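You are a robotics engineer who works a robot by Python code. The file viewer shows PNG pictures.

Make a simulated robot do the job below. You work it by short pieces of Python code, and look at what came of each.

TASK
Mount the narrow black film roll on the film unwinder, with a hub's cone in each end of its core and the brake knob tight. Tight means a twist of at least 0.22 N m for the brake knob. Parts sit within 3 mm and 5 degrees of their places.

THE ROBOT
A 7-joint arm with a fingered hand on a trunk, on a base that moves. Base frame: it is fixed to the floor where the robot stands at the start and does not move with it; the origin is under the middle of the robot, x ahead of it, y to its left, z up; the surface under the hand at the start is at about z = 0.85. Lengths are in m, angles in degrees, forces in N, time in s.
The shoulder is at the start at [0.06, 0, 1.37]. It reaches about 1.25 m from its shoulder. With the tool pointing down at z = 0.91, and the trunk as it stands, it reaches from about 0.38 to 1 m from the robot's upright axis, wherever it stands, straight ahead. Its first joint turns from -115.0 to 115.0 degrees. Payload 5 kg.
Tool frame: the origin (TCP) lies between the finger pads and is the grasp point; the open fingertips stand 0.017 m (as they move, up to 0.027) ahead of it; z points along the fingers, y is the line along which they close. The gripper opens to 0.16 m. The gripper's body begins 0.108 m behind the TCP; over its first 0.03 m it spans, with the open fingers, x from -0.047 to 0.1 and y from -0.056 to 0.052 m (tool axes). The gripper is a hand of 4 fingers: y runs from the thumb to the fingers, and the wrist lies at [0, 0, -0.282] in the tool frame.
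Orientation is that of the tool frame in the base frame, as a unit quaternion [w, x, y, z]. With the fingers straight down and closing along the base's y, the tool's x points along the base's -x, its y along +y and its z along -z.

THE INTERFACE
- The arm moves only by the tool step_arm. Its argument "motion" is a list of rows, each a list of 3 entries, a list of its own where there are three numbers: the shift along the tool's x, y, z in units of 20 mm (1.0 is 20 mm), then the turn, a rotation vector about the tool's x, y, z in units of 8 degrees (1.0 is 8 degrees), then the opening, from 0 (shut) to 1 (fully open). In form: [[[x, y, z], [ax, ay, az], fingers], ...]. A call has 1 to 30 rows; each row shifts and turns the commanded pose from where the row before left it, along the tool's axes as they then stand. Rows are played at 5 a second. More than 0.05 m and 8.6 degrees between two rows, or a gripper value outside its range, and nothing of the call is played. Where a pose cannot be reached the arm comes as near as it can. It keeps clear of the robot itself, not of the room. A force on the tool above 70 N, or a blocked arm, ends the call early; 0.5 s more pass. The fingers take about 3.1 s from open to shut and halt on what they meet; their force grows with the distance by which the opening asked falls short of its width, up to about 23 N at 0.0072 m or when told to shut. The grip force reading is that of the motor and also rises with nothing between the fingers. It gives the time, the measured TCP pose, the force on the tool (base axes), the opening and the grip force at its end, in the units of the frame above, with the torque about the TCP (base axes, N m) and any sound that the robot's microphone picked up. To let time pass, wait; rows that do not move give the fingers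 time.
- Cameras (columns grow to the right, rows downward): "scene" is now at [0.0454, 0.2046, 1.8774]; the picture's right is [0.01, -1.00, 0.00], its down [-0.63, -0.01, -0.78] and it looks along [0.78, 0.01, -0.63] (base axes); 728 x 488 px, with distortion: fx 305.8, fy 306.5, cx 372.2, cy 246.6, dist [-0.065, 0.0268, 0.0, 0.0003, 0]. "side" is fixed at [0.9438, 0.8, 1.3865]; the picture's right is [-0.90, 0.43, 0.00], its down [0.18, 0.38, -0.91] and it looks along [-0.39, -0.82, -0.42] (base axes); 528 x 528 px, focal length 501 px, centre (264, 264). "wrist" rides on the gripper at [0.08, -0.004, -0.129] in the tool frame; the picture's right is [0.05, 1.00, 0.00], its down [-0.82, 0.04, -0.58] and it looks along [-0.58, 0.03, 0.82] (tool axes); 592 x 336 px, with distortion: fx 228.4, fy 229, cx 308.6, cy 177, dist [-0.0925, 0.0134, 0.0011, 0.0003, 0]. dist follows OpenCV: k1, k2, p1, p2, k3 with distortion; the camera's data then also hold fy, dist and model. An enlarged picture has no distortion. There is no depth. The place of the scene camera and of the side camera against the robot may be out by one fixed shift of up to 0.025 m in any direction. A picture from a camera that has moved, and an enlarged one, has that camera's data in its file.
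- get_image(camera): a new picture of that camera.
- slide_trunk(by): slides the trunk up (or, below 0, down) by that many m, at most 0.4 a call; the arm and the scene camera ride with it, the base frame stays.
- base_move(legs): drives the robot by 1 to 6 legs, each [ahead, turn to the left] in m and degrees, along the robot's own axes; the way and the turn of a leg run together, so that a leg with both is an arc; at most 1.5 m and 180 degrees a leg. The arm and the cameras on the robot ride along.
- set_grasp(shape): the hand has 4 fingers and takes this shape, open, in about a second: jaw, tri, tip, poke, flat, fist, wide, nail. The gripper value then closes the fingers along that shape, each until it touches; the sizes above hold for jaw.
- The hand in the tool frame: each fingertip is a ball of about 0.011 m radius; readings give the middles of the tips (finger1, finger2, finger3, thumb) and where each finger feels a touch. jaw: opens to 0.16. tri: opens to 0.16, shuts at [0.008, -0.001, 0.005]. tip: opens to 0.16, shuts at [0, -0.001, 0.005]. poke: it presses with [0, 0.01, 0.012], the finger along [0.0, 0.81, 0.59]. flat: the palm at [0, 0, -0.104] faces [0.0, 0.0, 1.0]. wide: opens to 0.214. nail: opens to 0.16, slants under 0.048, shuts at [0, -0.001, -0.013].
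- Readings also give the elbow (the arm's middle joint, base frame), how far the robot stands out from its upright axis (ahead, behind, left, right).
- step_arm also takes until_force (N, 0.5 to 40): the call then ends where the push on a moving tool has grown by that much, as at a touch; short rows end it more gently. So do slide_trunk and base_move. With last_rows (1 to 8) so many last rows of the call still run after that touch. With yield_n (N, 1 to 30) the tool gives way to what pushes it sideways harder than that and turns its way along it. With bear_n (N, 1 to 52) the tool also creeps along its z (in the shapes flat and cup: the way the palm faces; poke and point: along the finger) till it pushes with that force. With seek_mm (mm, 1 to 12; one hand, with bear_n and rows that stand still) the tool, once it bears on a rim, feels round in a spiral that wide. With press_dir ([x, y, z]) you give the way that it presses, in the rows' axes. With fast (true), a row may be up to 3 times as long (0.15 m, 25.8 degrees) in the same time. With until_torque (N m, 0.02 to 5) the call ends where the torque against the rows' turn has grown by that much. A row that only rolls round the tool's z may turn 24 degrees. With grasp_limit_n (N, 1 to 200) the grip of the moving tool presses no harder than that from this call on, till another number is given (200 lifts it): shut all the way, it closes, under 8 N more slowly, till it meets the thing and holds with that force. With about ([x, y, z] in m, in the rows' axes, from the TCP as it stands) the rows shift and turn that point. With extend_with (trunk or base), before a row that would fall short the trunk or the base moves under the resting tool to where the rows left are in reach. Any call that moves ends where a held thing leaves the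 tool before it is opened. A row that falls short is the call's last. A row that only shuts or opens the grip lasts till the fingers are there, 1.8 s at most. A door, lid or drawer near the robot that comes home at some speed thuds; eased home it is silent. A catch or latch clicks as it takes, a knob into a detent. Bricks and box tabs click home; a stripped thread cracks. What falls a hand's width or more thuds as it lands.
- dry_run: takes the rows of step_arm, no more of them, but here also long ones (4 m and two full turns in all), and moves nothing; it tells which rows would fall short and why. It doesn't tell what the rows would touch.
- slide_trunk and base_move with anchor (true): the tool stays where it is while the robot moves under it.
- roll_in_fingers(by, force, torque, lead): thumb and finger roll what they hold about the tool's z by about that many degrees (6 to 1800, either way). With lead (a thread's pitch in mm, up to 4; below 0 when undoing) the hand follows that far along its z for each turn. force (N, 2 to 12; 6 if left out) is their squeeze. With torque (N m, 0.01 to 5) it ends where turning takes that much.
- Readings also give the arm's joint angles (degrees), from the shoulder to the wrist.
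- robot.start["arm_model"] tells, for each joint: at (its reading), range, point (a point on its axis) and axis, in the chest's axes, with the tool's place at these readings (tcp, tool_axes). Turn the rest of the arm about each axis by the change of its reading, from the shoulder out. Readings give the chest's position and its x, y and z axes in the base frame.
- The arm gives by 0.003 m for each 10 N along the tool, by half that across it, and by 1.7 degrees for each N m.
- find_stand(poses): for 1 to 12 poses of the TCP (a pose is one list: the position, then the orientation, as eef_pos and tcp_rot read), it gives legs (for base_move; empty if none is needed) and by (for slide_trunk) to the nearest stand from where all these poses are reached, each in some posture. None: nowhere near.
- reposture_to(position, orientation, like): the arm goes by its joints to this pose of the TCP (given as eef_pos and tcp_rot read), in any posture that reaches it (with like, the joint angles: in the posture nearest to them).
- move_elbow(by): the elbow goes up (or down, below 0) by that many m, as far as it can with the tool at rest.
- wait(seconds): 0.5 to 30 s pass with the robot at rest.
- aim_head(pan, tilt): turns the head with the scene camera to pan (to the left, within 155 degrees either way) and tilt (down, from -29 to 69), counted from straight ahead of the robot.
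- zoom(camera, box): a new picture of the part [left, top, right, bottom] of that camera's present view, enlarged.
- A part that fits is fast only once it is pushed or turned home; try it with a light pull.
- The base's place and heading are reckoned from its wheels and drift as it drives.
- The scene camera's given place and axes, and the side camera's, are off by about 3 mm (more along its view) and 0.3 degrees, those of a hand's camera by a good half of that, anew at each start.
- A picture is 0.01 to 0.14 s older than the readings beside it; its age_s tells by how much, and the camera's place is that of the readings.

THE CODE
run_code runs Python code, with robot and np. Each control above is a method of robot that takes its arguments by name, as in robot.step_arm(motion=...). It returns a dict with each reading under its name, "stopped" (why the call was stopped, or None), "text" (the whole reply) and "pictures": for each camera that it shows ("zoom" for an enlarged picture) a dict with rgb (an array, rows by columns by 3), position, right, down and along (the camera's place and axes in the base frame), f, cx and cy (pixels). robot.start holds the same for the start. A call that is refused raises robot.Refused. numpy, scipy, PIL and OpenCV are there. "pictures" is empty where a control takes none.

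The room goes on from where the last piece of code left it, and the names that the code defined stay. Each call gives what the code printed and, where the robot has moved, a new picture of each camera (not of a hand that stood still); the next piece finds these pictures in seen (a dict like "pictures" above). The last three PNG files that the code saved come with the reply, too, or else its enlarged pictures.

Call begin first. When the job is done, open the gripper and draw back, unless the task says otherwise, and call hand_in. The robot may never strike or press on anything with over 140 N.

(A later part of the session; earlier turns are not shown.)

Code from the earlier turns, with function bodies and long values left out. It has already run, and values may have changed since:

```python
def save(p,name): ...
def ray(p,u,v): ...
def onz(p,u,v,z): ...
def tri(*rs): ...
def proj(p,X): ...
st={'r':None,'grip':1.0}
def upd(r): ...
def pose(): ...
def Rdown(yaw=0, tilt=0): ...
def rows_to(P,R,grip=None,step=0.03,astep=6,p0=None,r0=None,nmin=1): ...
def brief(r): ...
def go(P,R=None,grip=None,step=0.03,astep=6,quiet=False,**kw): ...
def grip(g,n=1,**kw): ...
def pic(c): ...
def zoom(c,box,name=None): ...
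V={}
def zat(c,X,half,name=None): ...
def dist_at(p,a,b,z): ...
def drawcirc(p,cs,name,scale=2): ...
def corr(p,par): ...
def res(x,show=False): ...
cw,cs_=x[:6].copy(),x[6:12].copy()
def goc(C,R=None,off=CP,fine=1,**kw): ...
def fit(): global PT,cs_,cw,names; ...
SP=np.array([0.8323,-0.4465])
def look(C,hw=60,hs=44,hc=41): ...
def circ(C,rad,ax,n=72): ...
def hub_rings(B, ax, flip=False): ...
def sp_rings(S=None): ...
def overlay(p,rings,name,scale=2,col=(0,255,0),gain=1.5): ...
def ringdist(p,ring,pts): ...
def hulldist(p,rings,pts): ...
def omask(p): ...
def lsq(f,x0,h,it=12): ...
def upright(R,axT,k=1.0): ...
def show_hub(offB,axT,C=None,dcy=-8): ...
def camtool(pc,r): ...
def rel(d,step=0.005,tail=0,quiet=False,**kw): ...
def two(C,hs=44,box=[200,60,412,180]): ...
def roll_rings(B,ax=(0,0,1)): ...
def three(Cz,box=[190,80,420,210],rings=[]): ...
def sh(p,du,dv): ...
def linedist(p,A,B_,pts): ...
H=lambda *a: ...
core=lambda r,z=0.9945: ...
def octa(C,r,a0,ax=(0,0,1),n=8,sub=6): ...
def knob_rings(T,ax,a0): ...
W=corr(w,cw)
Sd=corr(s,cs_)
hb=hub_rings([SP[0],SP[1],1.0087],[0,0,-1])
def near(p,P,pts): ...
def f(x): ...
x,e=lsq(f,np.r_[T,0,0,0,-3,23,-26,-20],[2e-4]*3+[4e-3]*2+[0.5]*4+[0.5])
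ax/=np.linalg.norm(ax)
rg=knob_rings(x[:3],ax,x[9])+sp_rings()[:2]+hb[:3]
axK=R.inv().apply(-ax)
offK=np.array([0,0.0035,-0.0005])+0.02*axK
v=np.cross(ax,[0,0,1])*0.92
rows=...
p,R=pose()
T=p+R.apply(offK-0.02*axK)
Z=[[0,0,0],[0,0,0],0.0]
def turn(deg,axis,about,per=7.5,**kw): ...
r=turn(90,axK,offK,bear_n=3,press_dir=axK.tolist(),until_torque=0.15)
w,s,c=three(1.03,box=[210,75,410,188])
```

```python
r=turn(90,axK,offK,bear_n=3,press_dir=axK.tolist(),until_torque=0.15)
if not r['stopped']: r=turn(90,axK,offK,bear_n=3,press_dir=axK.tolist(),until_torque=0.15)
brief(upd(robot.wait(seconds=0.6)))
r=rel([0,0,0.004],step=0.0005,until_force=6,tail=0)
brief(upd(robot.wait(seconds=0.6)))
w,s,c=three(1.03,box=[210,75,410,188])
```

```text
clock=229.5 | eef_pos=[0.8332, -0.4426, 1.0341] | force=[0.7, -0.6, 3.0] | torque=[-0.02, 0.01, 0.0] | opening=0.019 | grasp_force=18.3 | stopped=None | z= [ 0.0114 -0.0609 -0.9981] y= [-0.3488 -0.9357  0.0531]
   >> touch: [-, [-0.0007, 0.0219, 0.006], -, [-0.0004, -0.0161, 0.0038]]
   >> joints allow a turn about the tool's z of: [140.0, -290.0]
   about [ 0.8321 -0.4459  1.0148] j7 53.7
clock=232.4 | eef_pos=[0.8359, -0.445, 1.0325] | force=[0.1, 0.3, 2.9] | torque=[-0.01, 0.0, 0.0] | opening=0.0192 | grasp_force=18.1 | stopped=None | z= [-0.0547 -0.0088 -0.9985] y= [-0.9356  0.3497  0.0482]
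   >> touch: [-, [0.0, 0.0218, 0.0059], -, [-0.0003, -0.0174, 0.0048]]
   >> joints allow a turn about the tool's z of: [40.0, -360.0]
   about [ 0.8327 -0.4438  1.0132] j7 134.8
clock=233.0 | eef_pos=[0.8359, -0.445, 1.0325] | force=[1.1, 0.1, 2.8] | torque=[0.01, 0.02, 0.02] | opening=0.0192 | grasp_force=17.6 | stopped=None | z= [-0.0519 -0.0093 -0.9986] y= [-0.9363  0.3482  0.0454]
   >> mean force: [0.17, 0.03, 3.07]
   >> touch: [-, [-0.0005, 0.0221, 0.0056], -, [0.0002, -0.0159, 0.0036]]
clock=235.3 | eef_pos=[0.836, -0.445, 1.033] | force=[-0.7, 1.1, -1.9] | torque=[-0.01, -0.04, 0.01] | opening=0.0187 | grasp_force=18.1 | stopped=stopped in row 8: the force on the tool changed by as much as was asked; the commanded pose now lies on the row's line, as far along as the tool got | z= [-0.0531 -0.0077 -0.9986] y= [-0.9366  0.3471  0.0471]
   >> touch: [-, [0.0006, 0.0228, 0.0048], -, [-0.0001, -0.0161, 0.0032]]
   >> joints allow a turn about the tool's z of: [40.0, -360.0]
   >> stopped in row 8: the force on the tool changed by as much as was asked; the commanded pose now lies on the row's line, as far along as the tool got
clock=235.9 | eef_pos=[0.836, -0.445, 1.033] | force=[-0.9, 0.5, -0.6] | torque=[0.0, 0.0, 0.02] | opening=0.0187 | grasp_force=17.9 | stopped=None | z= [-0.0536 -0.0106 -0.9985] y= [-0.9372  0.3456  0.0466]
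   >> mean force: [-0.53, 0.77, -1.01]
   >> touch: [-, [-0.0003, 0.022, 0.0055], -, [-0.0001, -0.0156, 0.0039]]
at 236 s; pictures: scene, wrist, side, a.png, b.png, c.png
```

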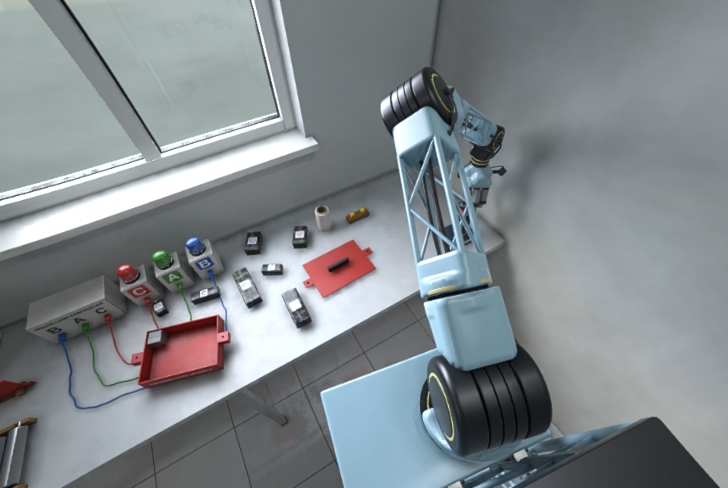

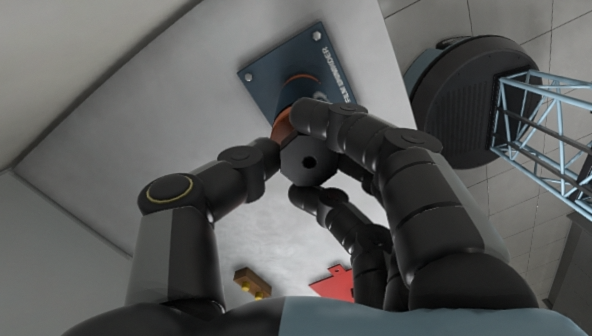

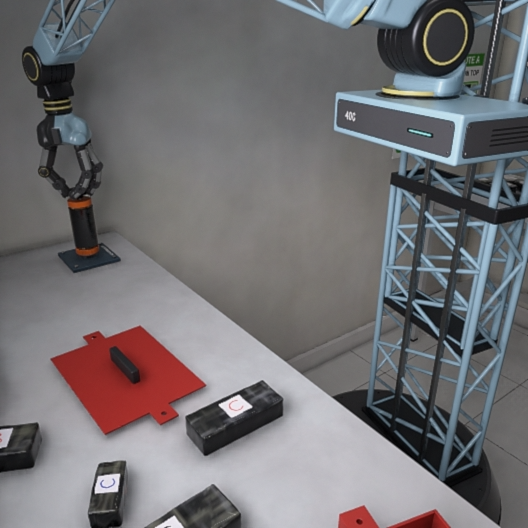

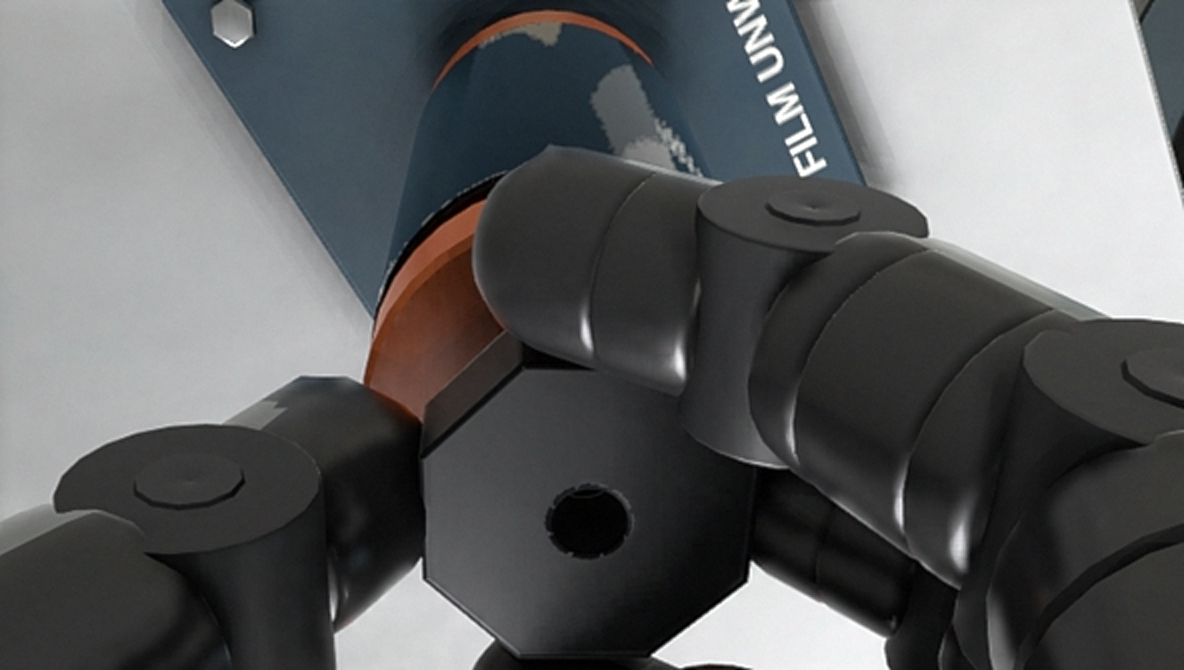

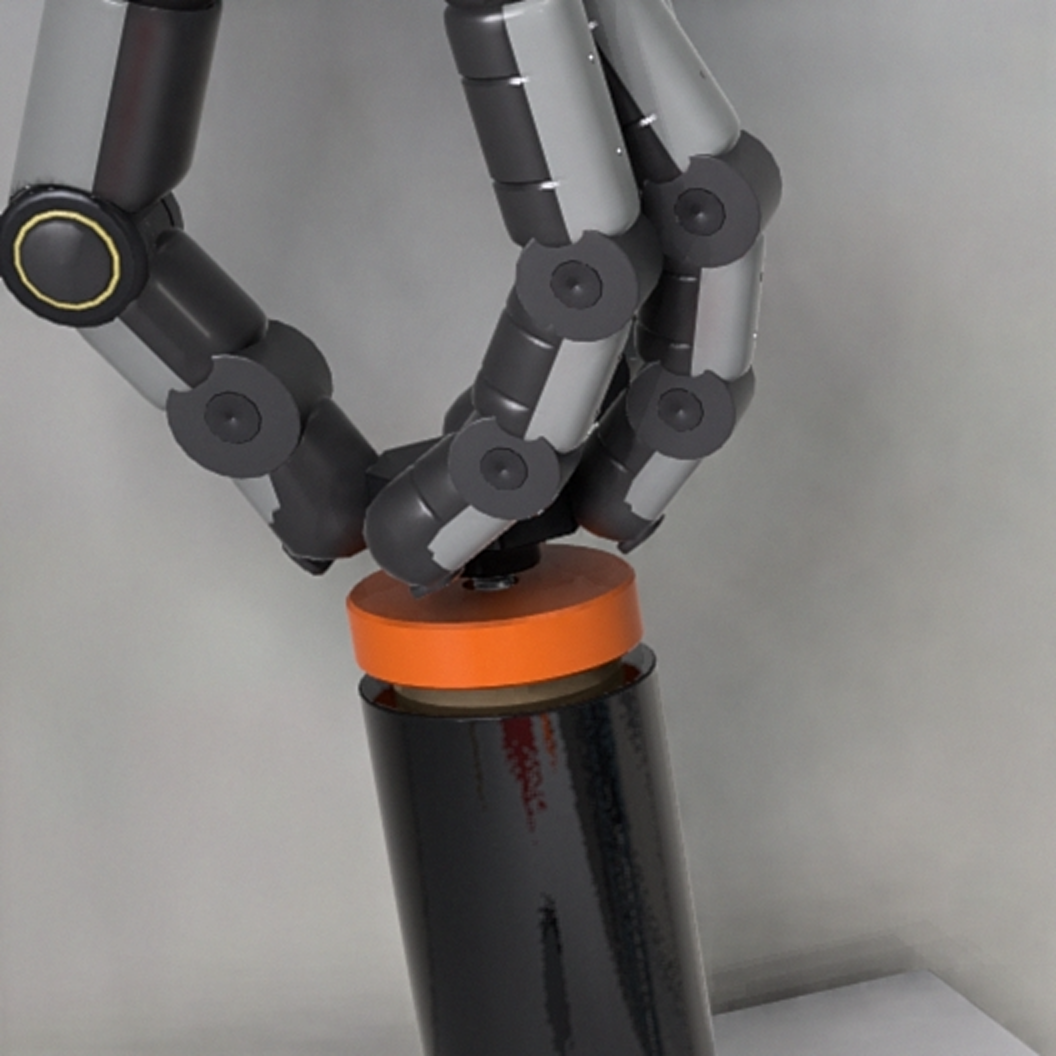

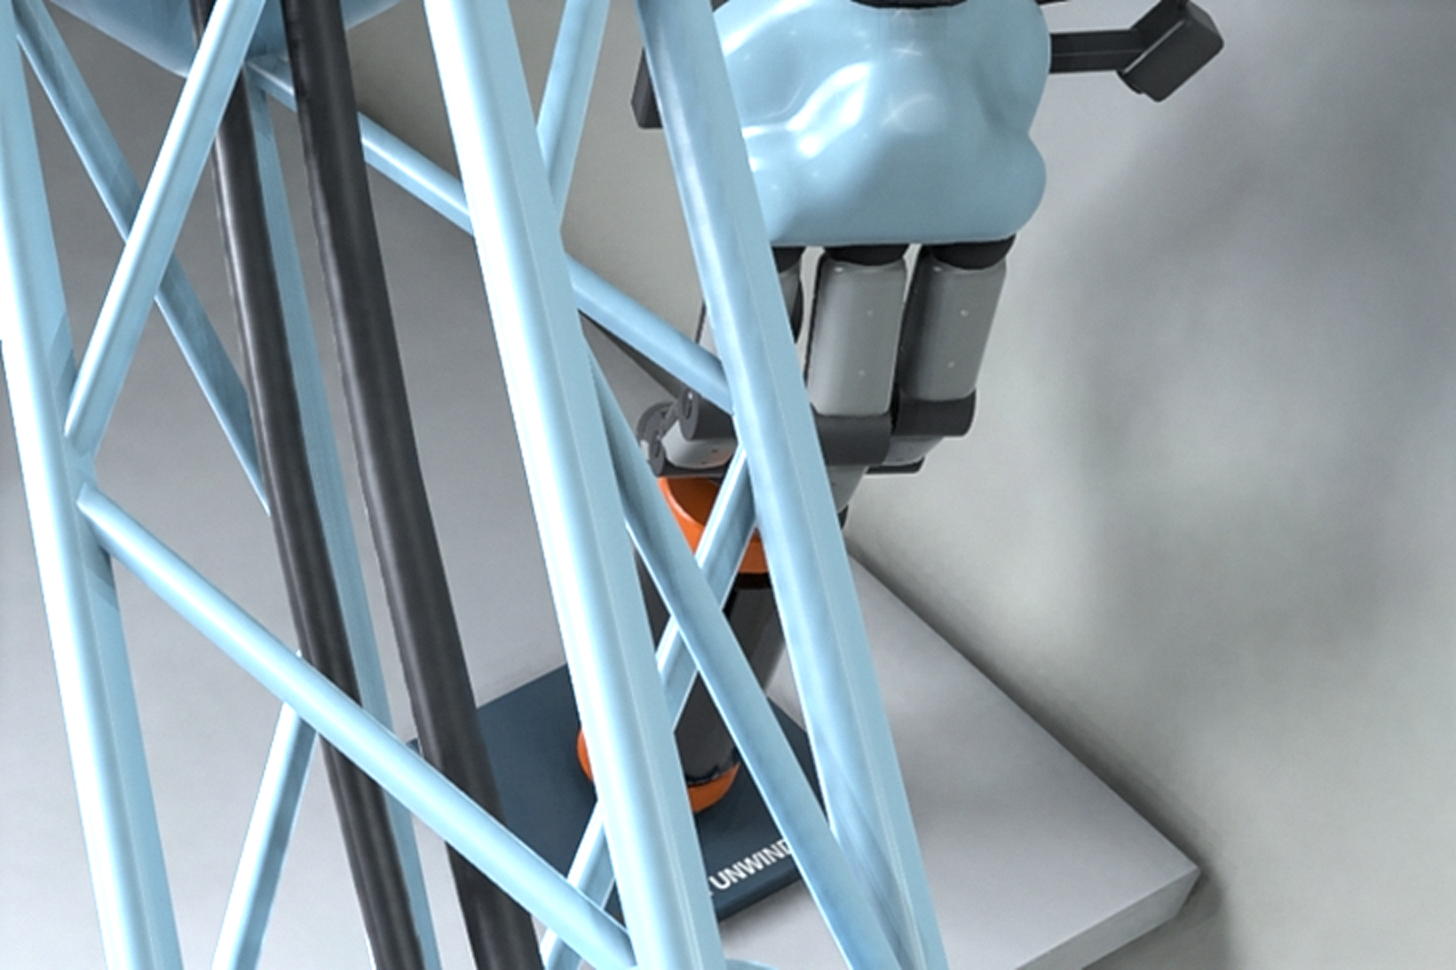

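```python
for v_,uvs in [('s1',[(70,0),(195,335)]),('s4',[(75,0),(232,335)])]:
    a,b=[onz(corr(V[v_],cw),*uv,0.85) for uv in uvs]; d=(b-a)[:2]/np.linalg.norm((b-a)[:2]); q=SP-a[:2]
    print(a,b,'table edge distance',abs(d[0]*q[1]-d[1]*q[0]))
grip(0.42,n=4)
rel([0,0,0.05],step=0.008,until_force=5,tail=1)
r=turn(-150,pose()[1].inv().apply([0,0,-1]),[0,0,0],per=8)
goc([SP[0],SP[1],1.085],Rdown(-65,0),off=np.array([0,-0.001,0]),fine=0,astep=8)
print(st['r']['elbow'],st['r']['stands out'])
upd(robot.wait(seconds=0.6))
p,R=pose()
w,s,c=three(1.03,box=[210,60,410,173],rings=knob_rings([SP[0],SP[1],1.0335],[0,0,1],-20)[:2])
```

```text
[ 0.7717 -0.6083  0.85  ] [ 1.0911 -0.5513  0.85  ] table edge distance 0.14867829076464828
[ 0.8142 -0.6009  0.85  ] [ 1.2436 -0.5261  0.85  ] table edge distance 0.14900061767126152
clock=238.4 | eef_pos=[0.8341, -0.446, 1.0339] | force=[0.6, -0.1, 0.3] | torque=[0.01, 0.0, -0.01] | opening=0.068 | grasp_force=0.0 | stopped=None | z= [-0.0552 -0.0117 -0.9984] y= [-0.9372  0.3456  0.0478]
   >> mean force: [-0.17, 0.08, -0.07]
   >> joints allow a turn about the tool's z of: [40.0, -360.0]
clock=240.9 | eef_pos=[0.8363, -0.447, 1.0836] | force=[0.4, -0.5, 0.5] | torque=[-0.01, 0.03, 0.0] | opening=0.0675 | grasp_force=0.0 | stopped=None | z= [-0.0552 -0.0117 -0.9984] y= [-0.9372  0.3456  0.0478]
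   >> joints allow a turn about the tool's z of: [40.0, -360.0]
clock=245.0 | eef_pos=[0.8367, -0.447, 1.0839] | force=[0.3, 0.2, 0.0] | torque=[0.03, 0.03, 0.0] | opening=0.0675 | grasp_force=0.1 | stopped=None | z= [ 0.0567 -0.0155 -0.9983] y= [ 0.6417 -0.7654  0.0484]
   >> joints allow a turn about the tool's z of: [200.0, -220.0]
   about [ 0.8367 -0.447   1.0839] j7 2.6
clock=247.5 | eef_pos=[0.8316, -0.4441, 1.0852] | force=[-0.9, 0.4, -0.8] | torque=[-0.02, -0.02, -0.01] | opening=0.0675 | grasp_force=0.0 | stopped=None | z= [ 0.0011  0.0017 -1.    ] y= [0.9058 0.4237 0.0017]
   >> joints allow a turn about the tool's z of: [270.0, -150.0]
   centre [ 0.8307 -0.4445  1.0852]
[0.5291, -0.2514, 1.6593] [0.778, 0.31, 0.35, 0.508]
at 248 s; pictures: scene, wrist, side, a.png, b.png, c.png
```

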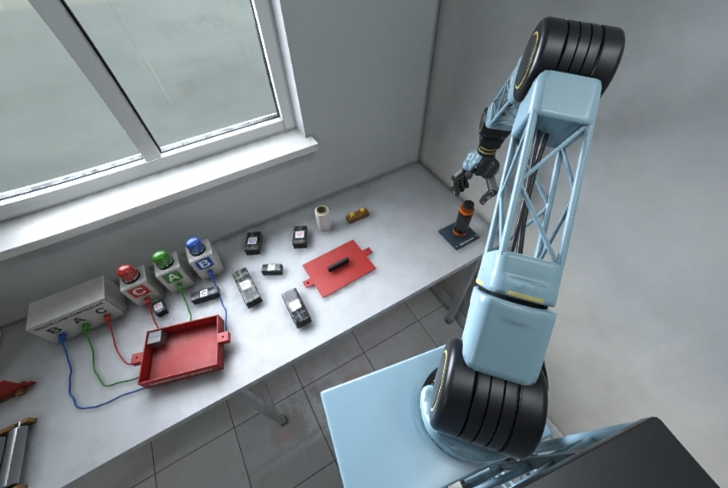

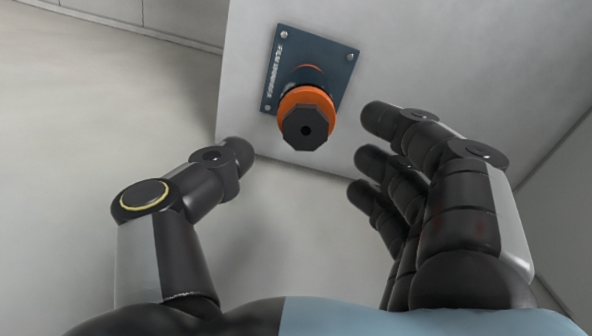

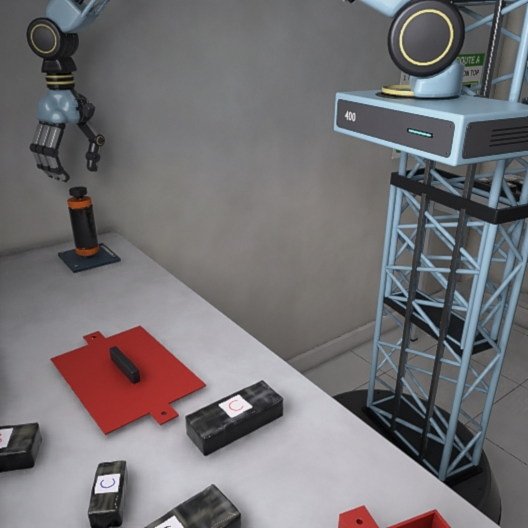

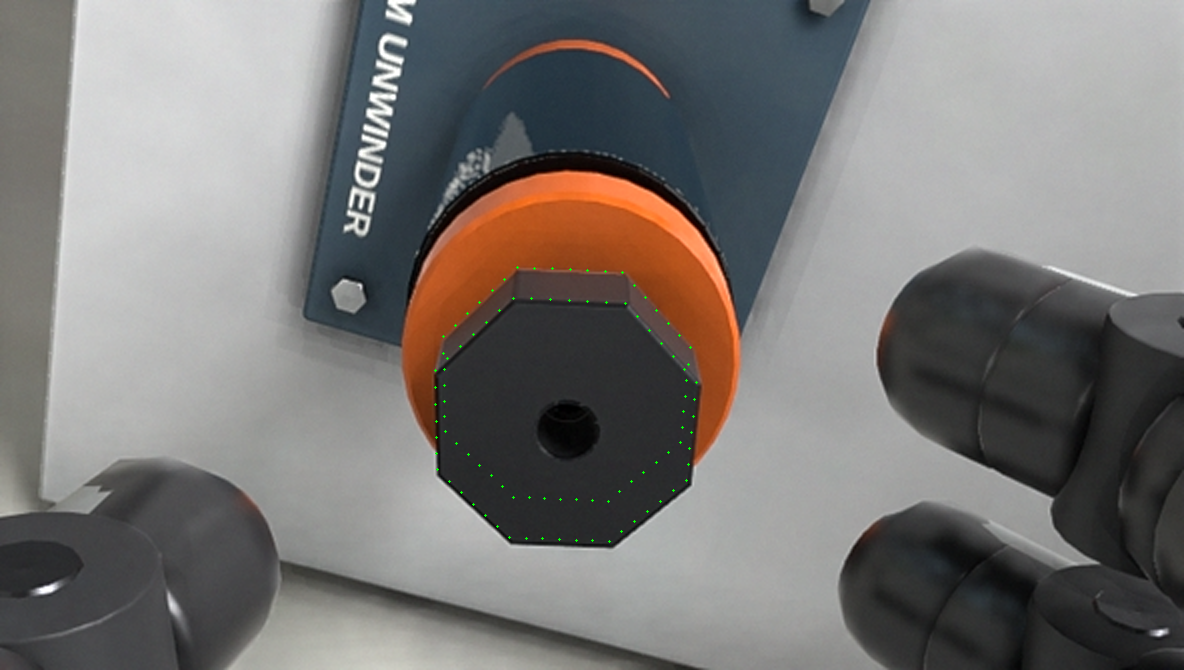

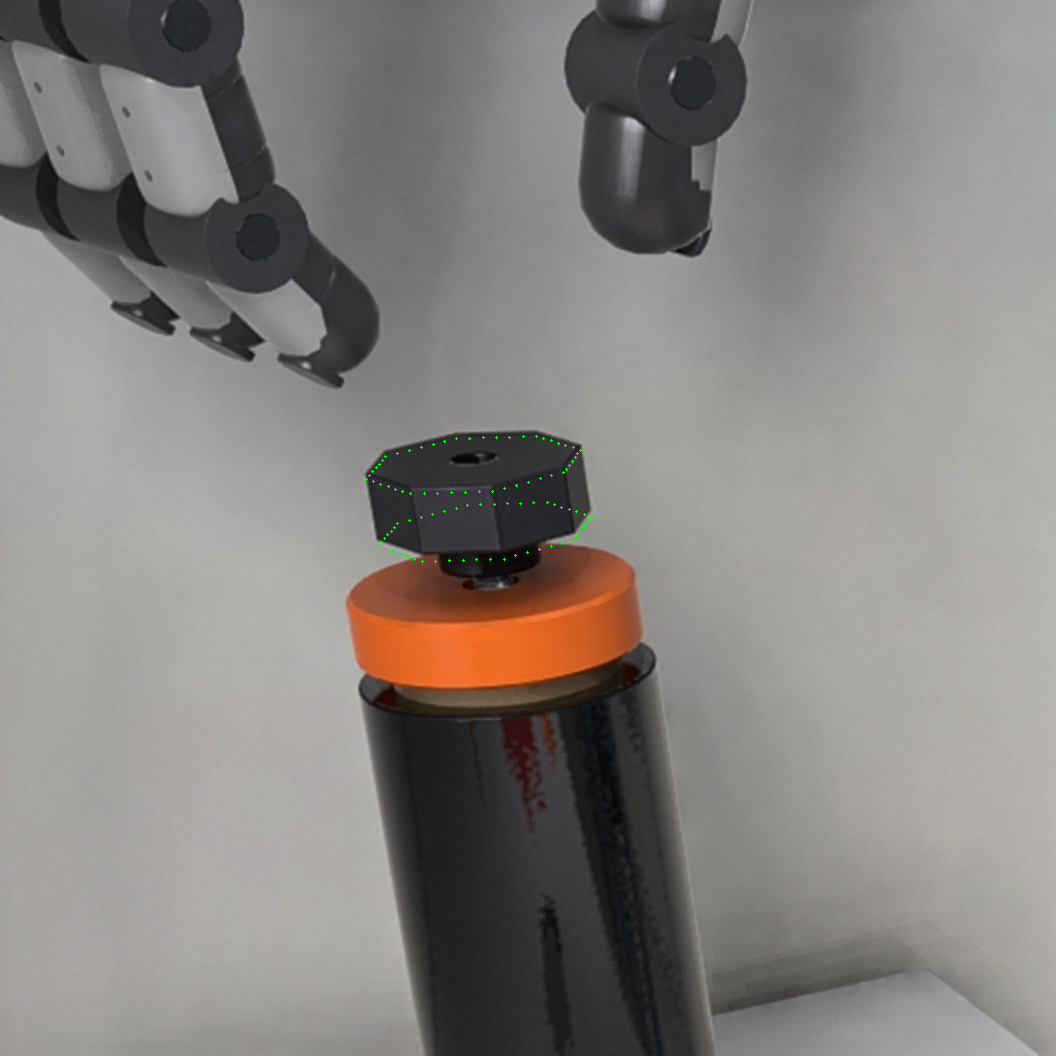

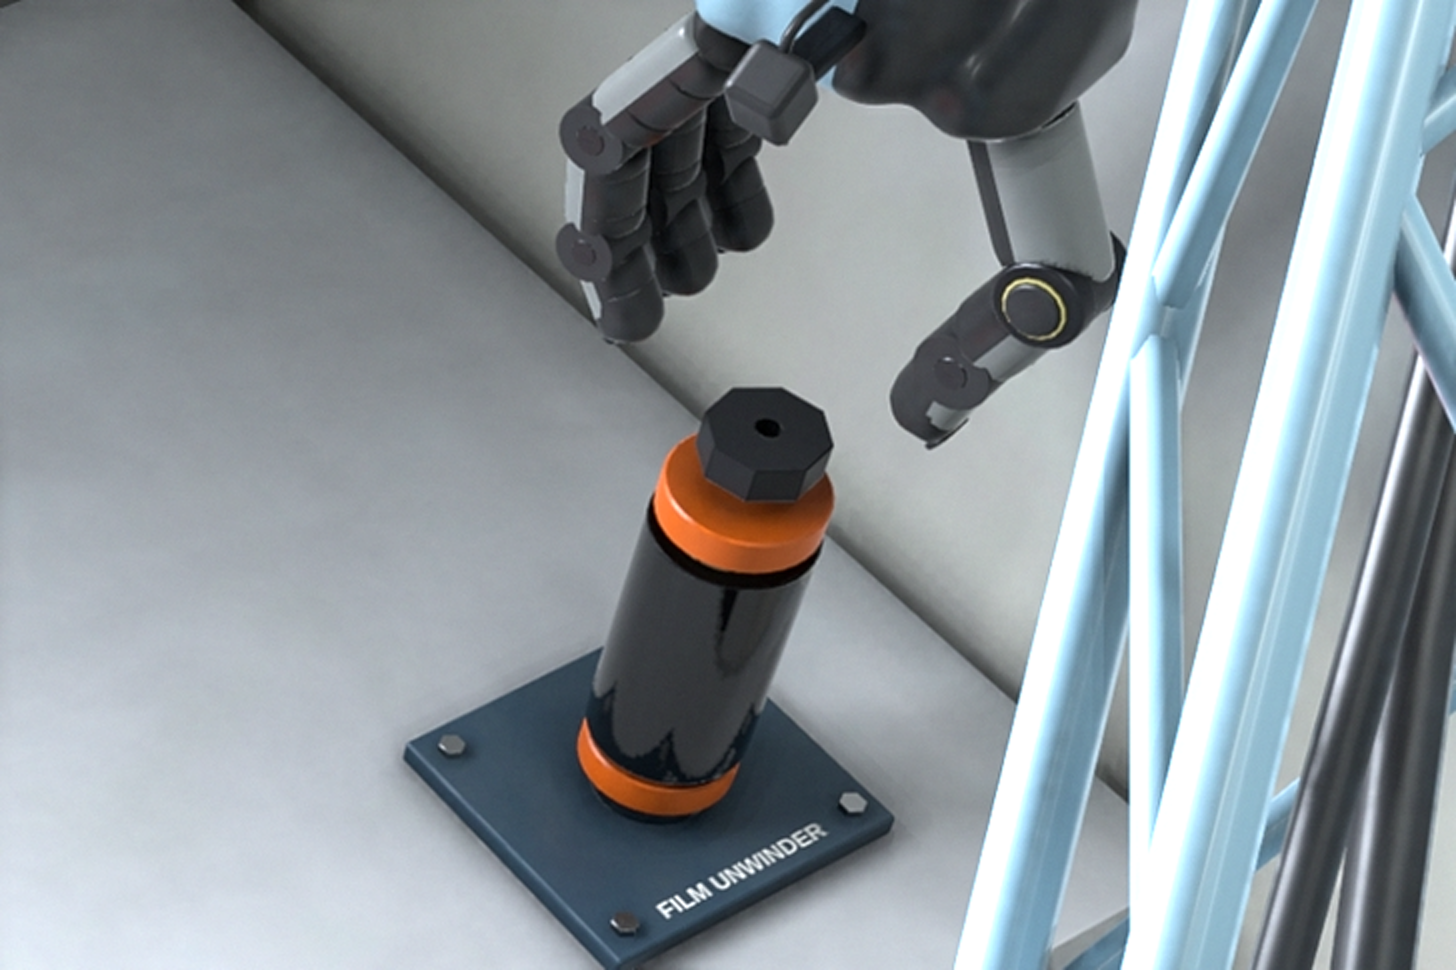

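```python
r=upd(robot.set_grasp(shape='tip')); st['grip']=1.0
grip(0.35,n=4)
CK=np.array([0,-0.001,0.0])
goc([SP[0],SP[1],1.07],Rdown(-20,0),off=CK,fine=0,astep=8)
rel([0,0,-0.0355],step=0.004,until_force=3,tail=2)
print(st['r']['fingertips'])
w,s,c=three(1.03,box=[220,100,390,196])
```

```text
clock=252.1 | eef_pos=[0.8321, -0.446, 1.0862] | force=[0.1, -0.4, -0.8] | torque=[0.0, 0.0, 0.02] | opening=0.0577 | grasp_force=0.1 | stopped=None | z= [-0.0006  0.0028 -1.    ] y= [0.907  0.4212 0.0006]
   >> mean force: [-0.11, -0.06, 0.1]
   >> joints allow a turn about the tool's z of: [270.0, -150.0]
clock=253.8 | eef_pos=[0.8336, -0.4458, 1.0691] | force=[0.6, -0.6, -0.2] | torque=[0.0, 0.01, -0.02] | opening=0.0577 | grasp_force=0.0 | stopped=None | z= [ 0.002  -0.0004 -1.    ] y= [0.3466 0.938  0.0004]
   >> joints allow a turn about the tool's z of: [320.0, -100.0]
   centre [ 0.8333 -0.4467  1.0691]
clock=256.2 | eef_pos=[0.8328, -0.445, 1.034] | force=[0.1, 0.3, 0.7] | torque=[-0.01, 0.0, -0.02] | opening=0.0577 | grasp_force=0.1 | stopped=None | z= [ 0.002  -0.0003 -1.    ] y= [0.3445 0.9388 0.0003]
   >> mean force: [-0.14, 0.1, -0.07]
   >> joints allow a turn about the tool's z of: [320.0, -100.0]
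[[0.0299, 0.1253, -0.0145], [-0.0001, 0.0377, 0.0052], [-0.0299, 0.1214, -0.0108], [-0.0008, -0.0409, 0.0038]]
at 256 s; pictures: scene, wrist, side, a.png, b.png, c.png
```

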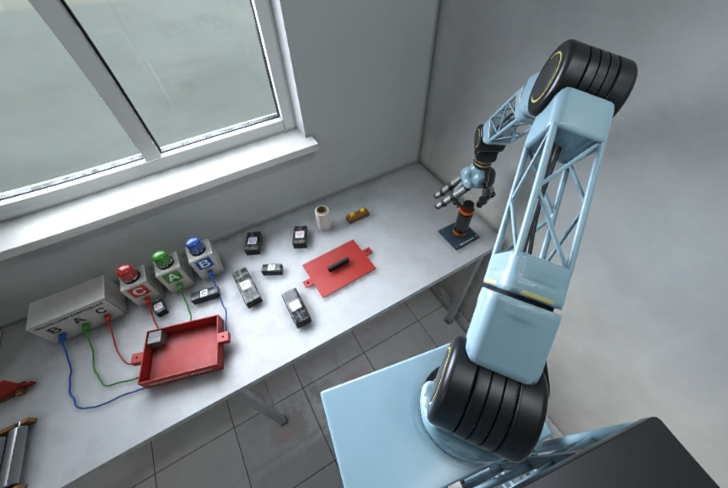

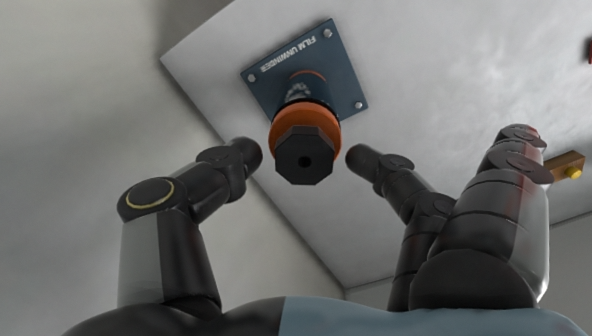

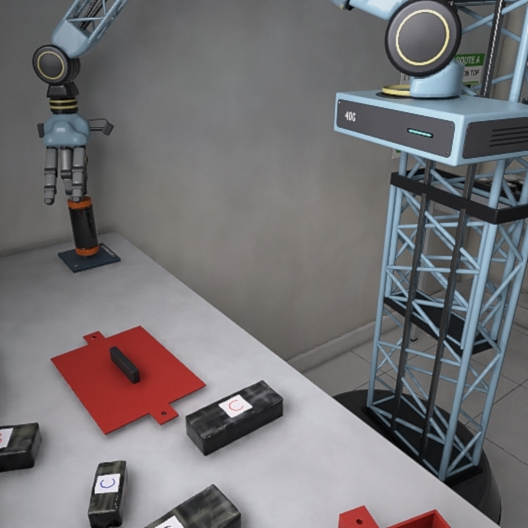

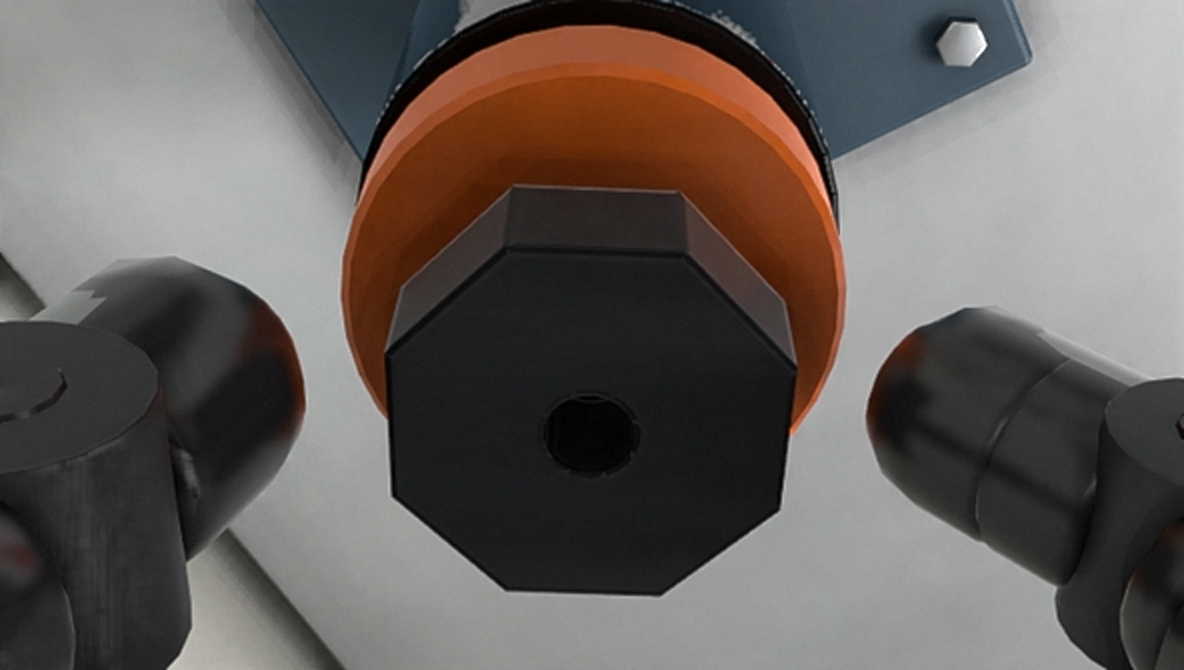

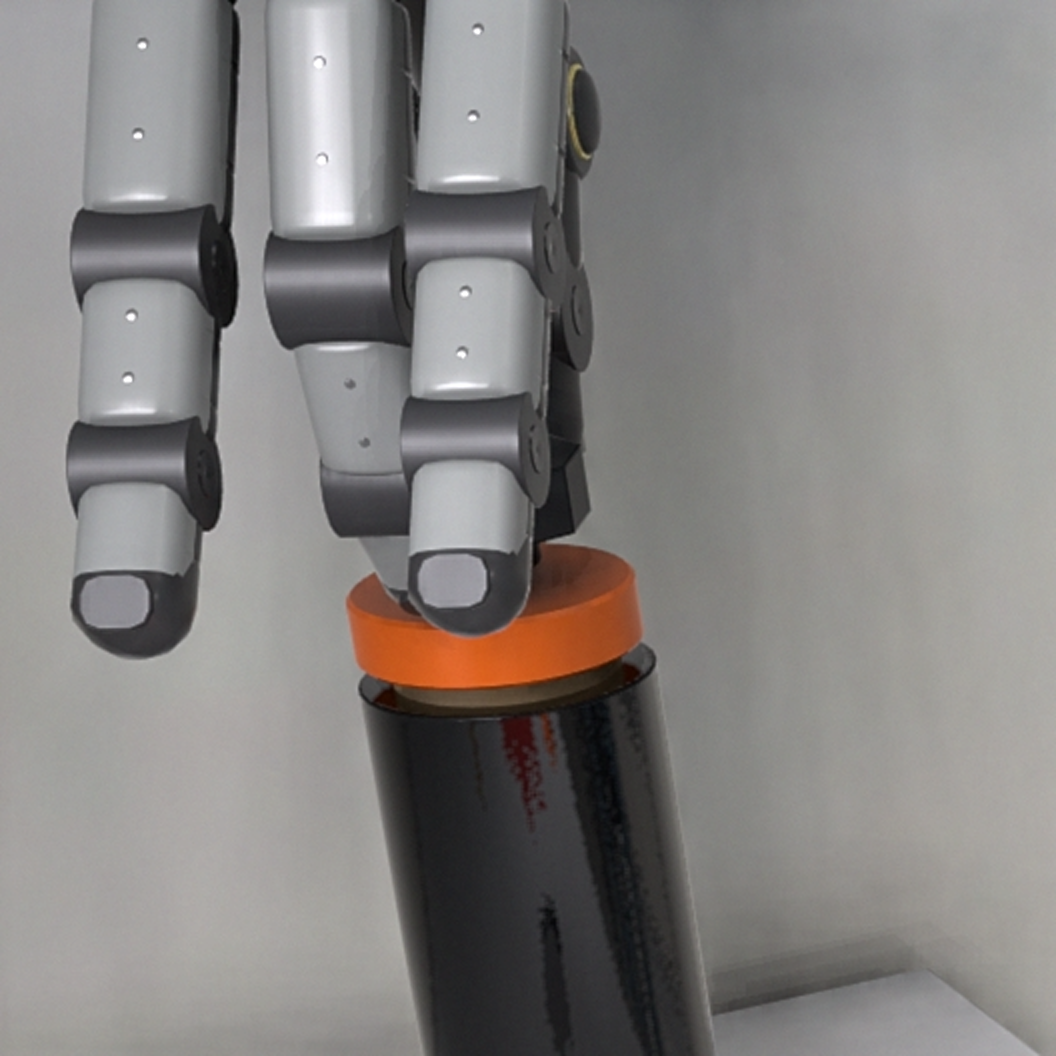

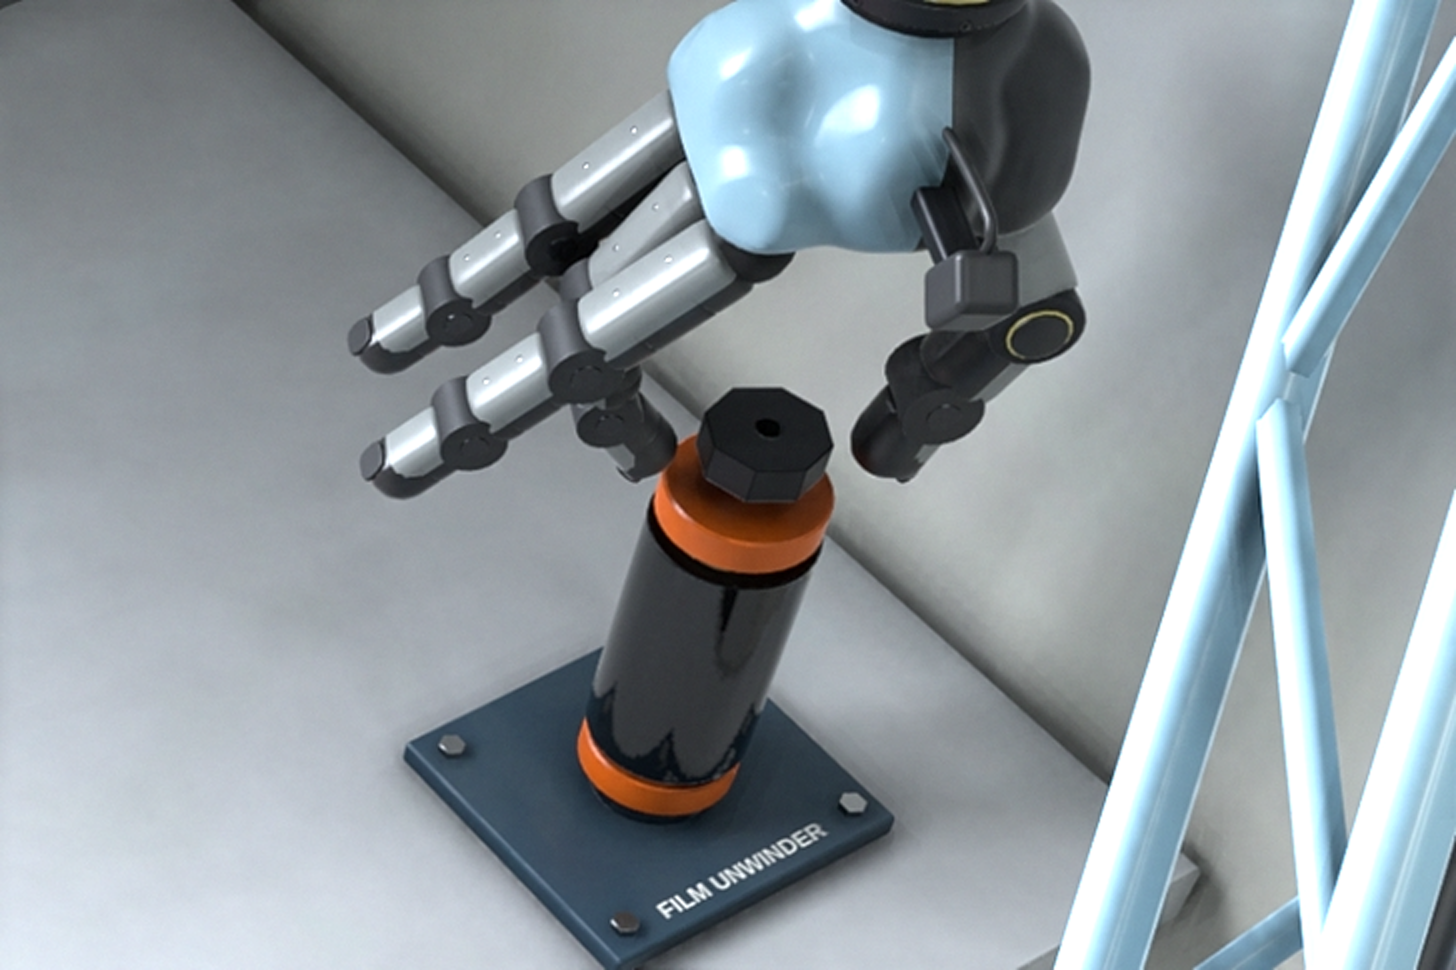

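```python
rel([0.0,0.0004,0.001],tail=1,quiet=True)
AB=[0,-0.001,0]
def spin(deg,feed=0.0,per=7.5,tail=0,**kw):
    n=int(np.ceil(abs(deg)/per-1e-9))
    rows=[[[0,0,feed/n/0.02],[0,0,deg/n/8],st['grip']]]*n+[[[0,0,0],[0,0,0],st['grip']]]*tail
    return upd(robot.step_arm(motion=rows,about=AB,**kw))
def yaw():
    y=pose()[1].apply([0,1,0]); return np.degrees(np.arctan2(-y[0],y[1]))
def line(tag,r):
    print(tag,'t',r['clock'],'pos',r['eef_pos'],'yaw %.1f'%yaw(),'F',r.get('mean force',r['force']),'T',r['torque'],'open',r['opening'],'g',r['grasp_force'],r['stopped'] or '',[l for l in r['text'].split('\n') if 'sound' in l or 'hear' in l])
def gq(g,n,**kw):
    st['grip']=g; return upd(robot.step_arm(motion=[[[0,0,0],[0,0,0],g]]*n,**kw))
line('back',spin(-45))
def stroke(pitch=0.00125,tq=0.12,deg=135):
    line('close',gq(0.0,6,grasp_limit_n=16))
    r=spin(deg,feed=pitch*deg/360,until_torque=tq,tail=2); line('turn ',r)
    if r['stopped']: return False
    gq(0.35,3)
    line('back ',spin(-deg,per=15))
    return True
for i in range(2):
    if not stroke(): break
print(st['r']['elbow'],st['r']['stands out'],st['r']['joint angles'])
w,s,c=three(1.03,box=[220,100,390,196])
```

```text
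back t 258.6 pos [0.8325, -0.4456, 1.0354] yaw 24.8 F [0.1, 0.1, 0.5] T [-0.01, 0.02, -0.01] open 0.0577 g 0.2  []
close t 261.7 pos [0.8315, -0.4447, 1.0344] yaw 25.0 F [0.19, -0.5, 0.13] T [0.01, -0.01, 0.0] open 0.0359 g 15.6  []
turn  t 265.8 pos [0.8318, -0.4449, 1.034] yaw -110.1 F [-3.53, 0.61, 0.04] T [-0.04, 0.0, 0.05] open 0.036 g 15.7  []
back  t 269.9 pos [0.8312, -0.4447, 1.0333] yaw 25.1 F [0.0, 0.9, 0.5] T [0.01, 0.05, -0.01] open 0.0569 g 0.0  []
close t 272.3 pos [0.8316, -0.445, 1.0347] yaw 24.8 F [0.06, -0.08, 0.09] T [-0.01, -0.03, -0.02] open 0.034 g 16.2  []
turn  t 277.0 pos [0.8331, -0.4455, 1.0343] yaw -110.0 F [-1.25, 0.68, -0.1] T [-0.03, -0.04, 0.01] open 0.0341 g 16.1  []
back  t 281.7 pos [0.8311, -0.4463, 1.0341] yaw 25.0 F [1.0, -0.2, 1.2] T [0.02, 0.02, -0.01] open 0.056 g 0.0  []
[0.4973, -0.327, 1.616] [0.746, 0.31, 0.35, 0.531] [50.7, 56.0, 23.9, 85.3, -28.9, 44.6, -130.7]
at 282 s; pictures: scene, wrist, side, a.png, b.png, c.png
```

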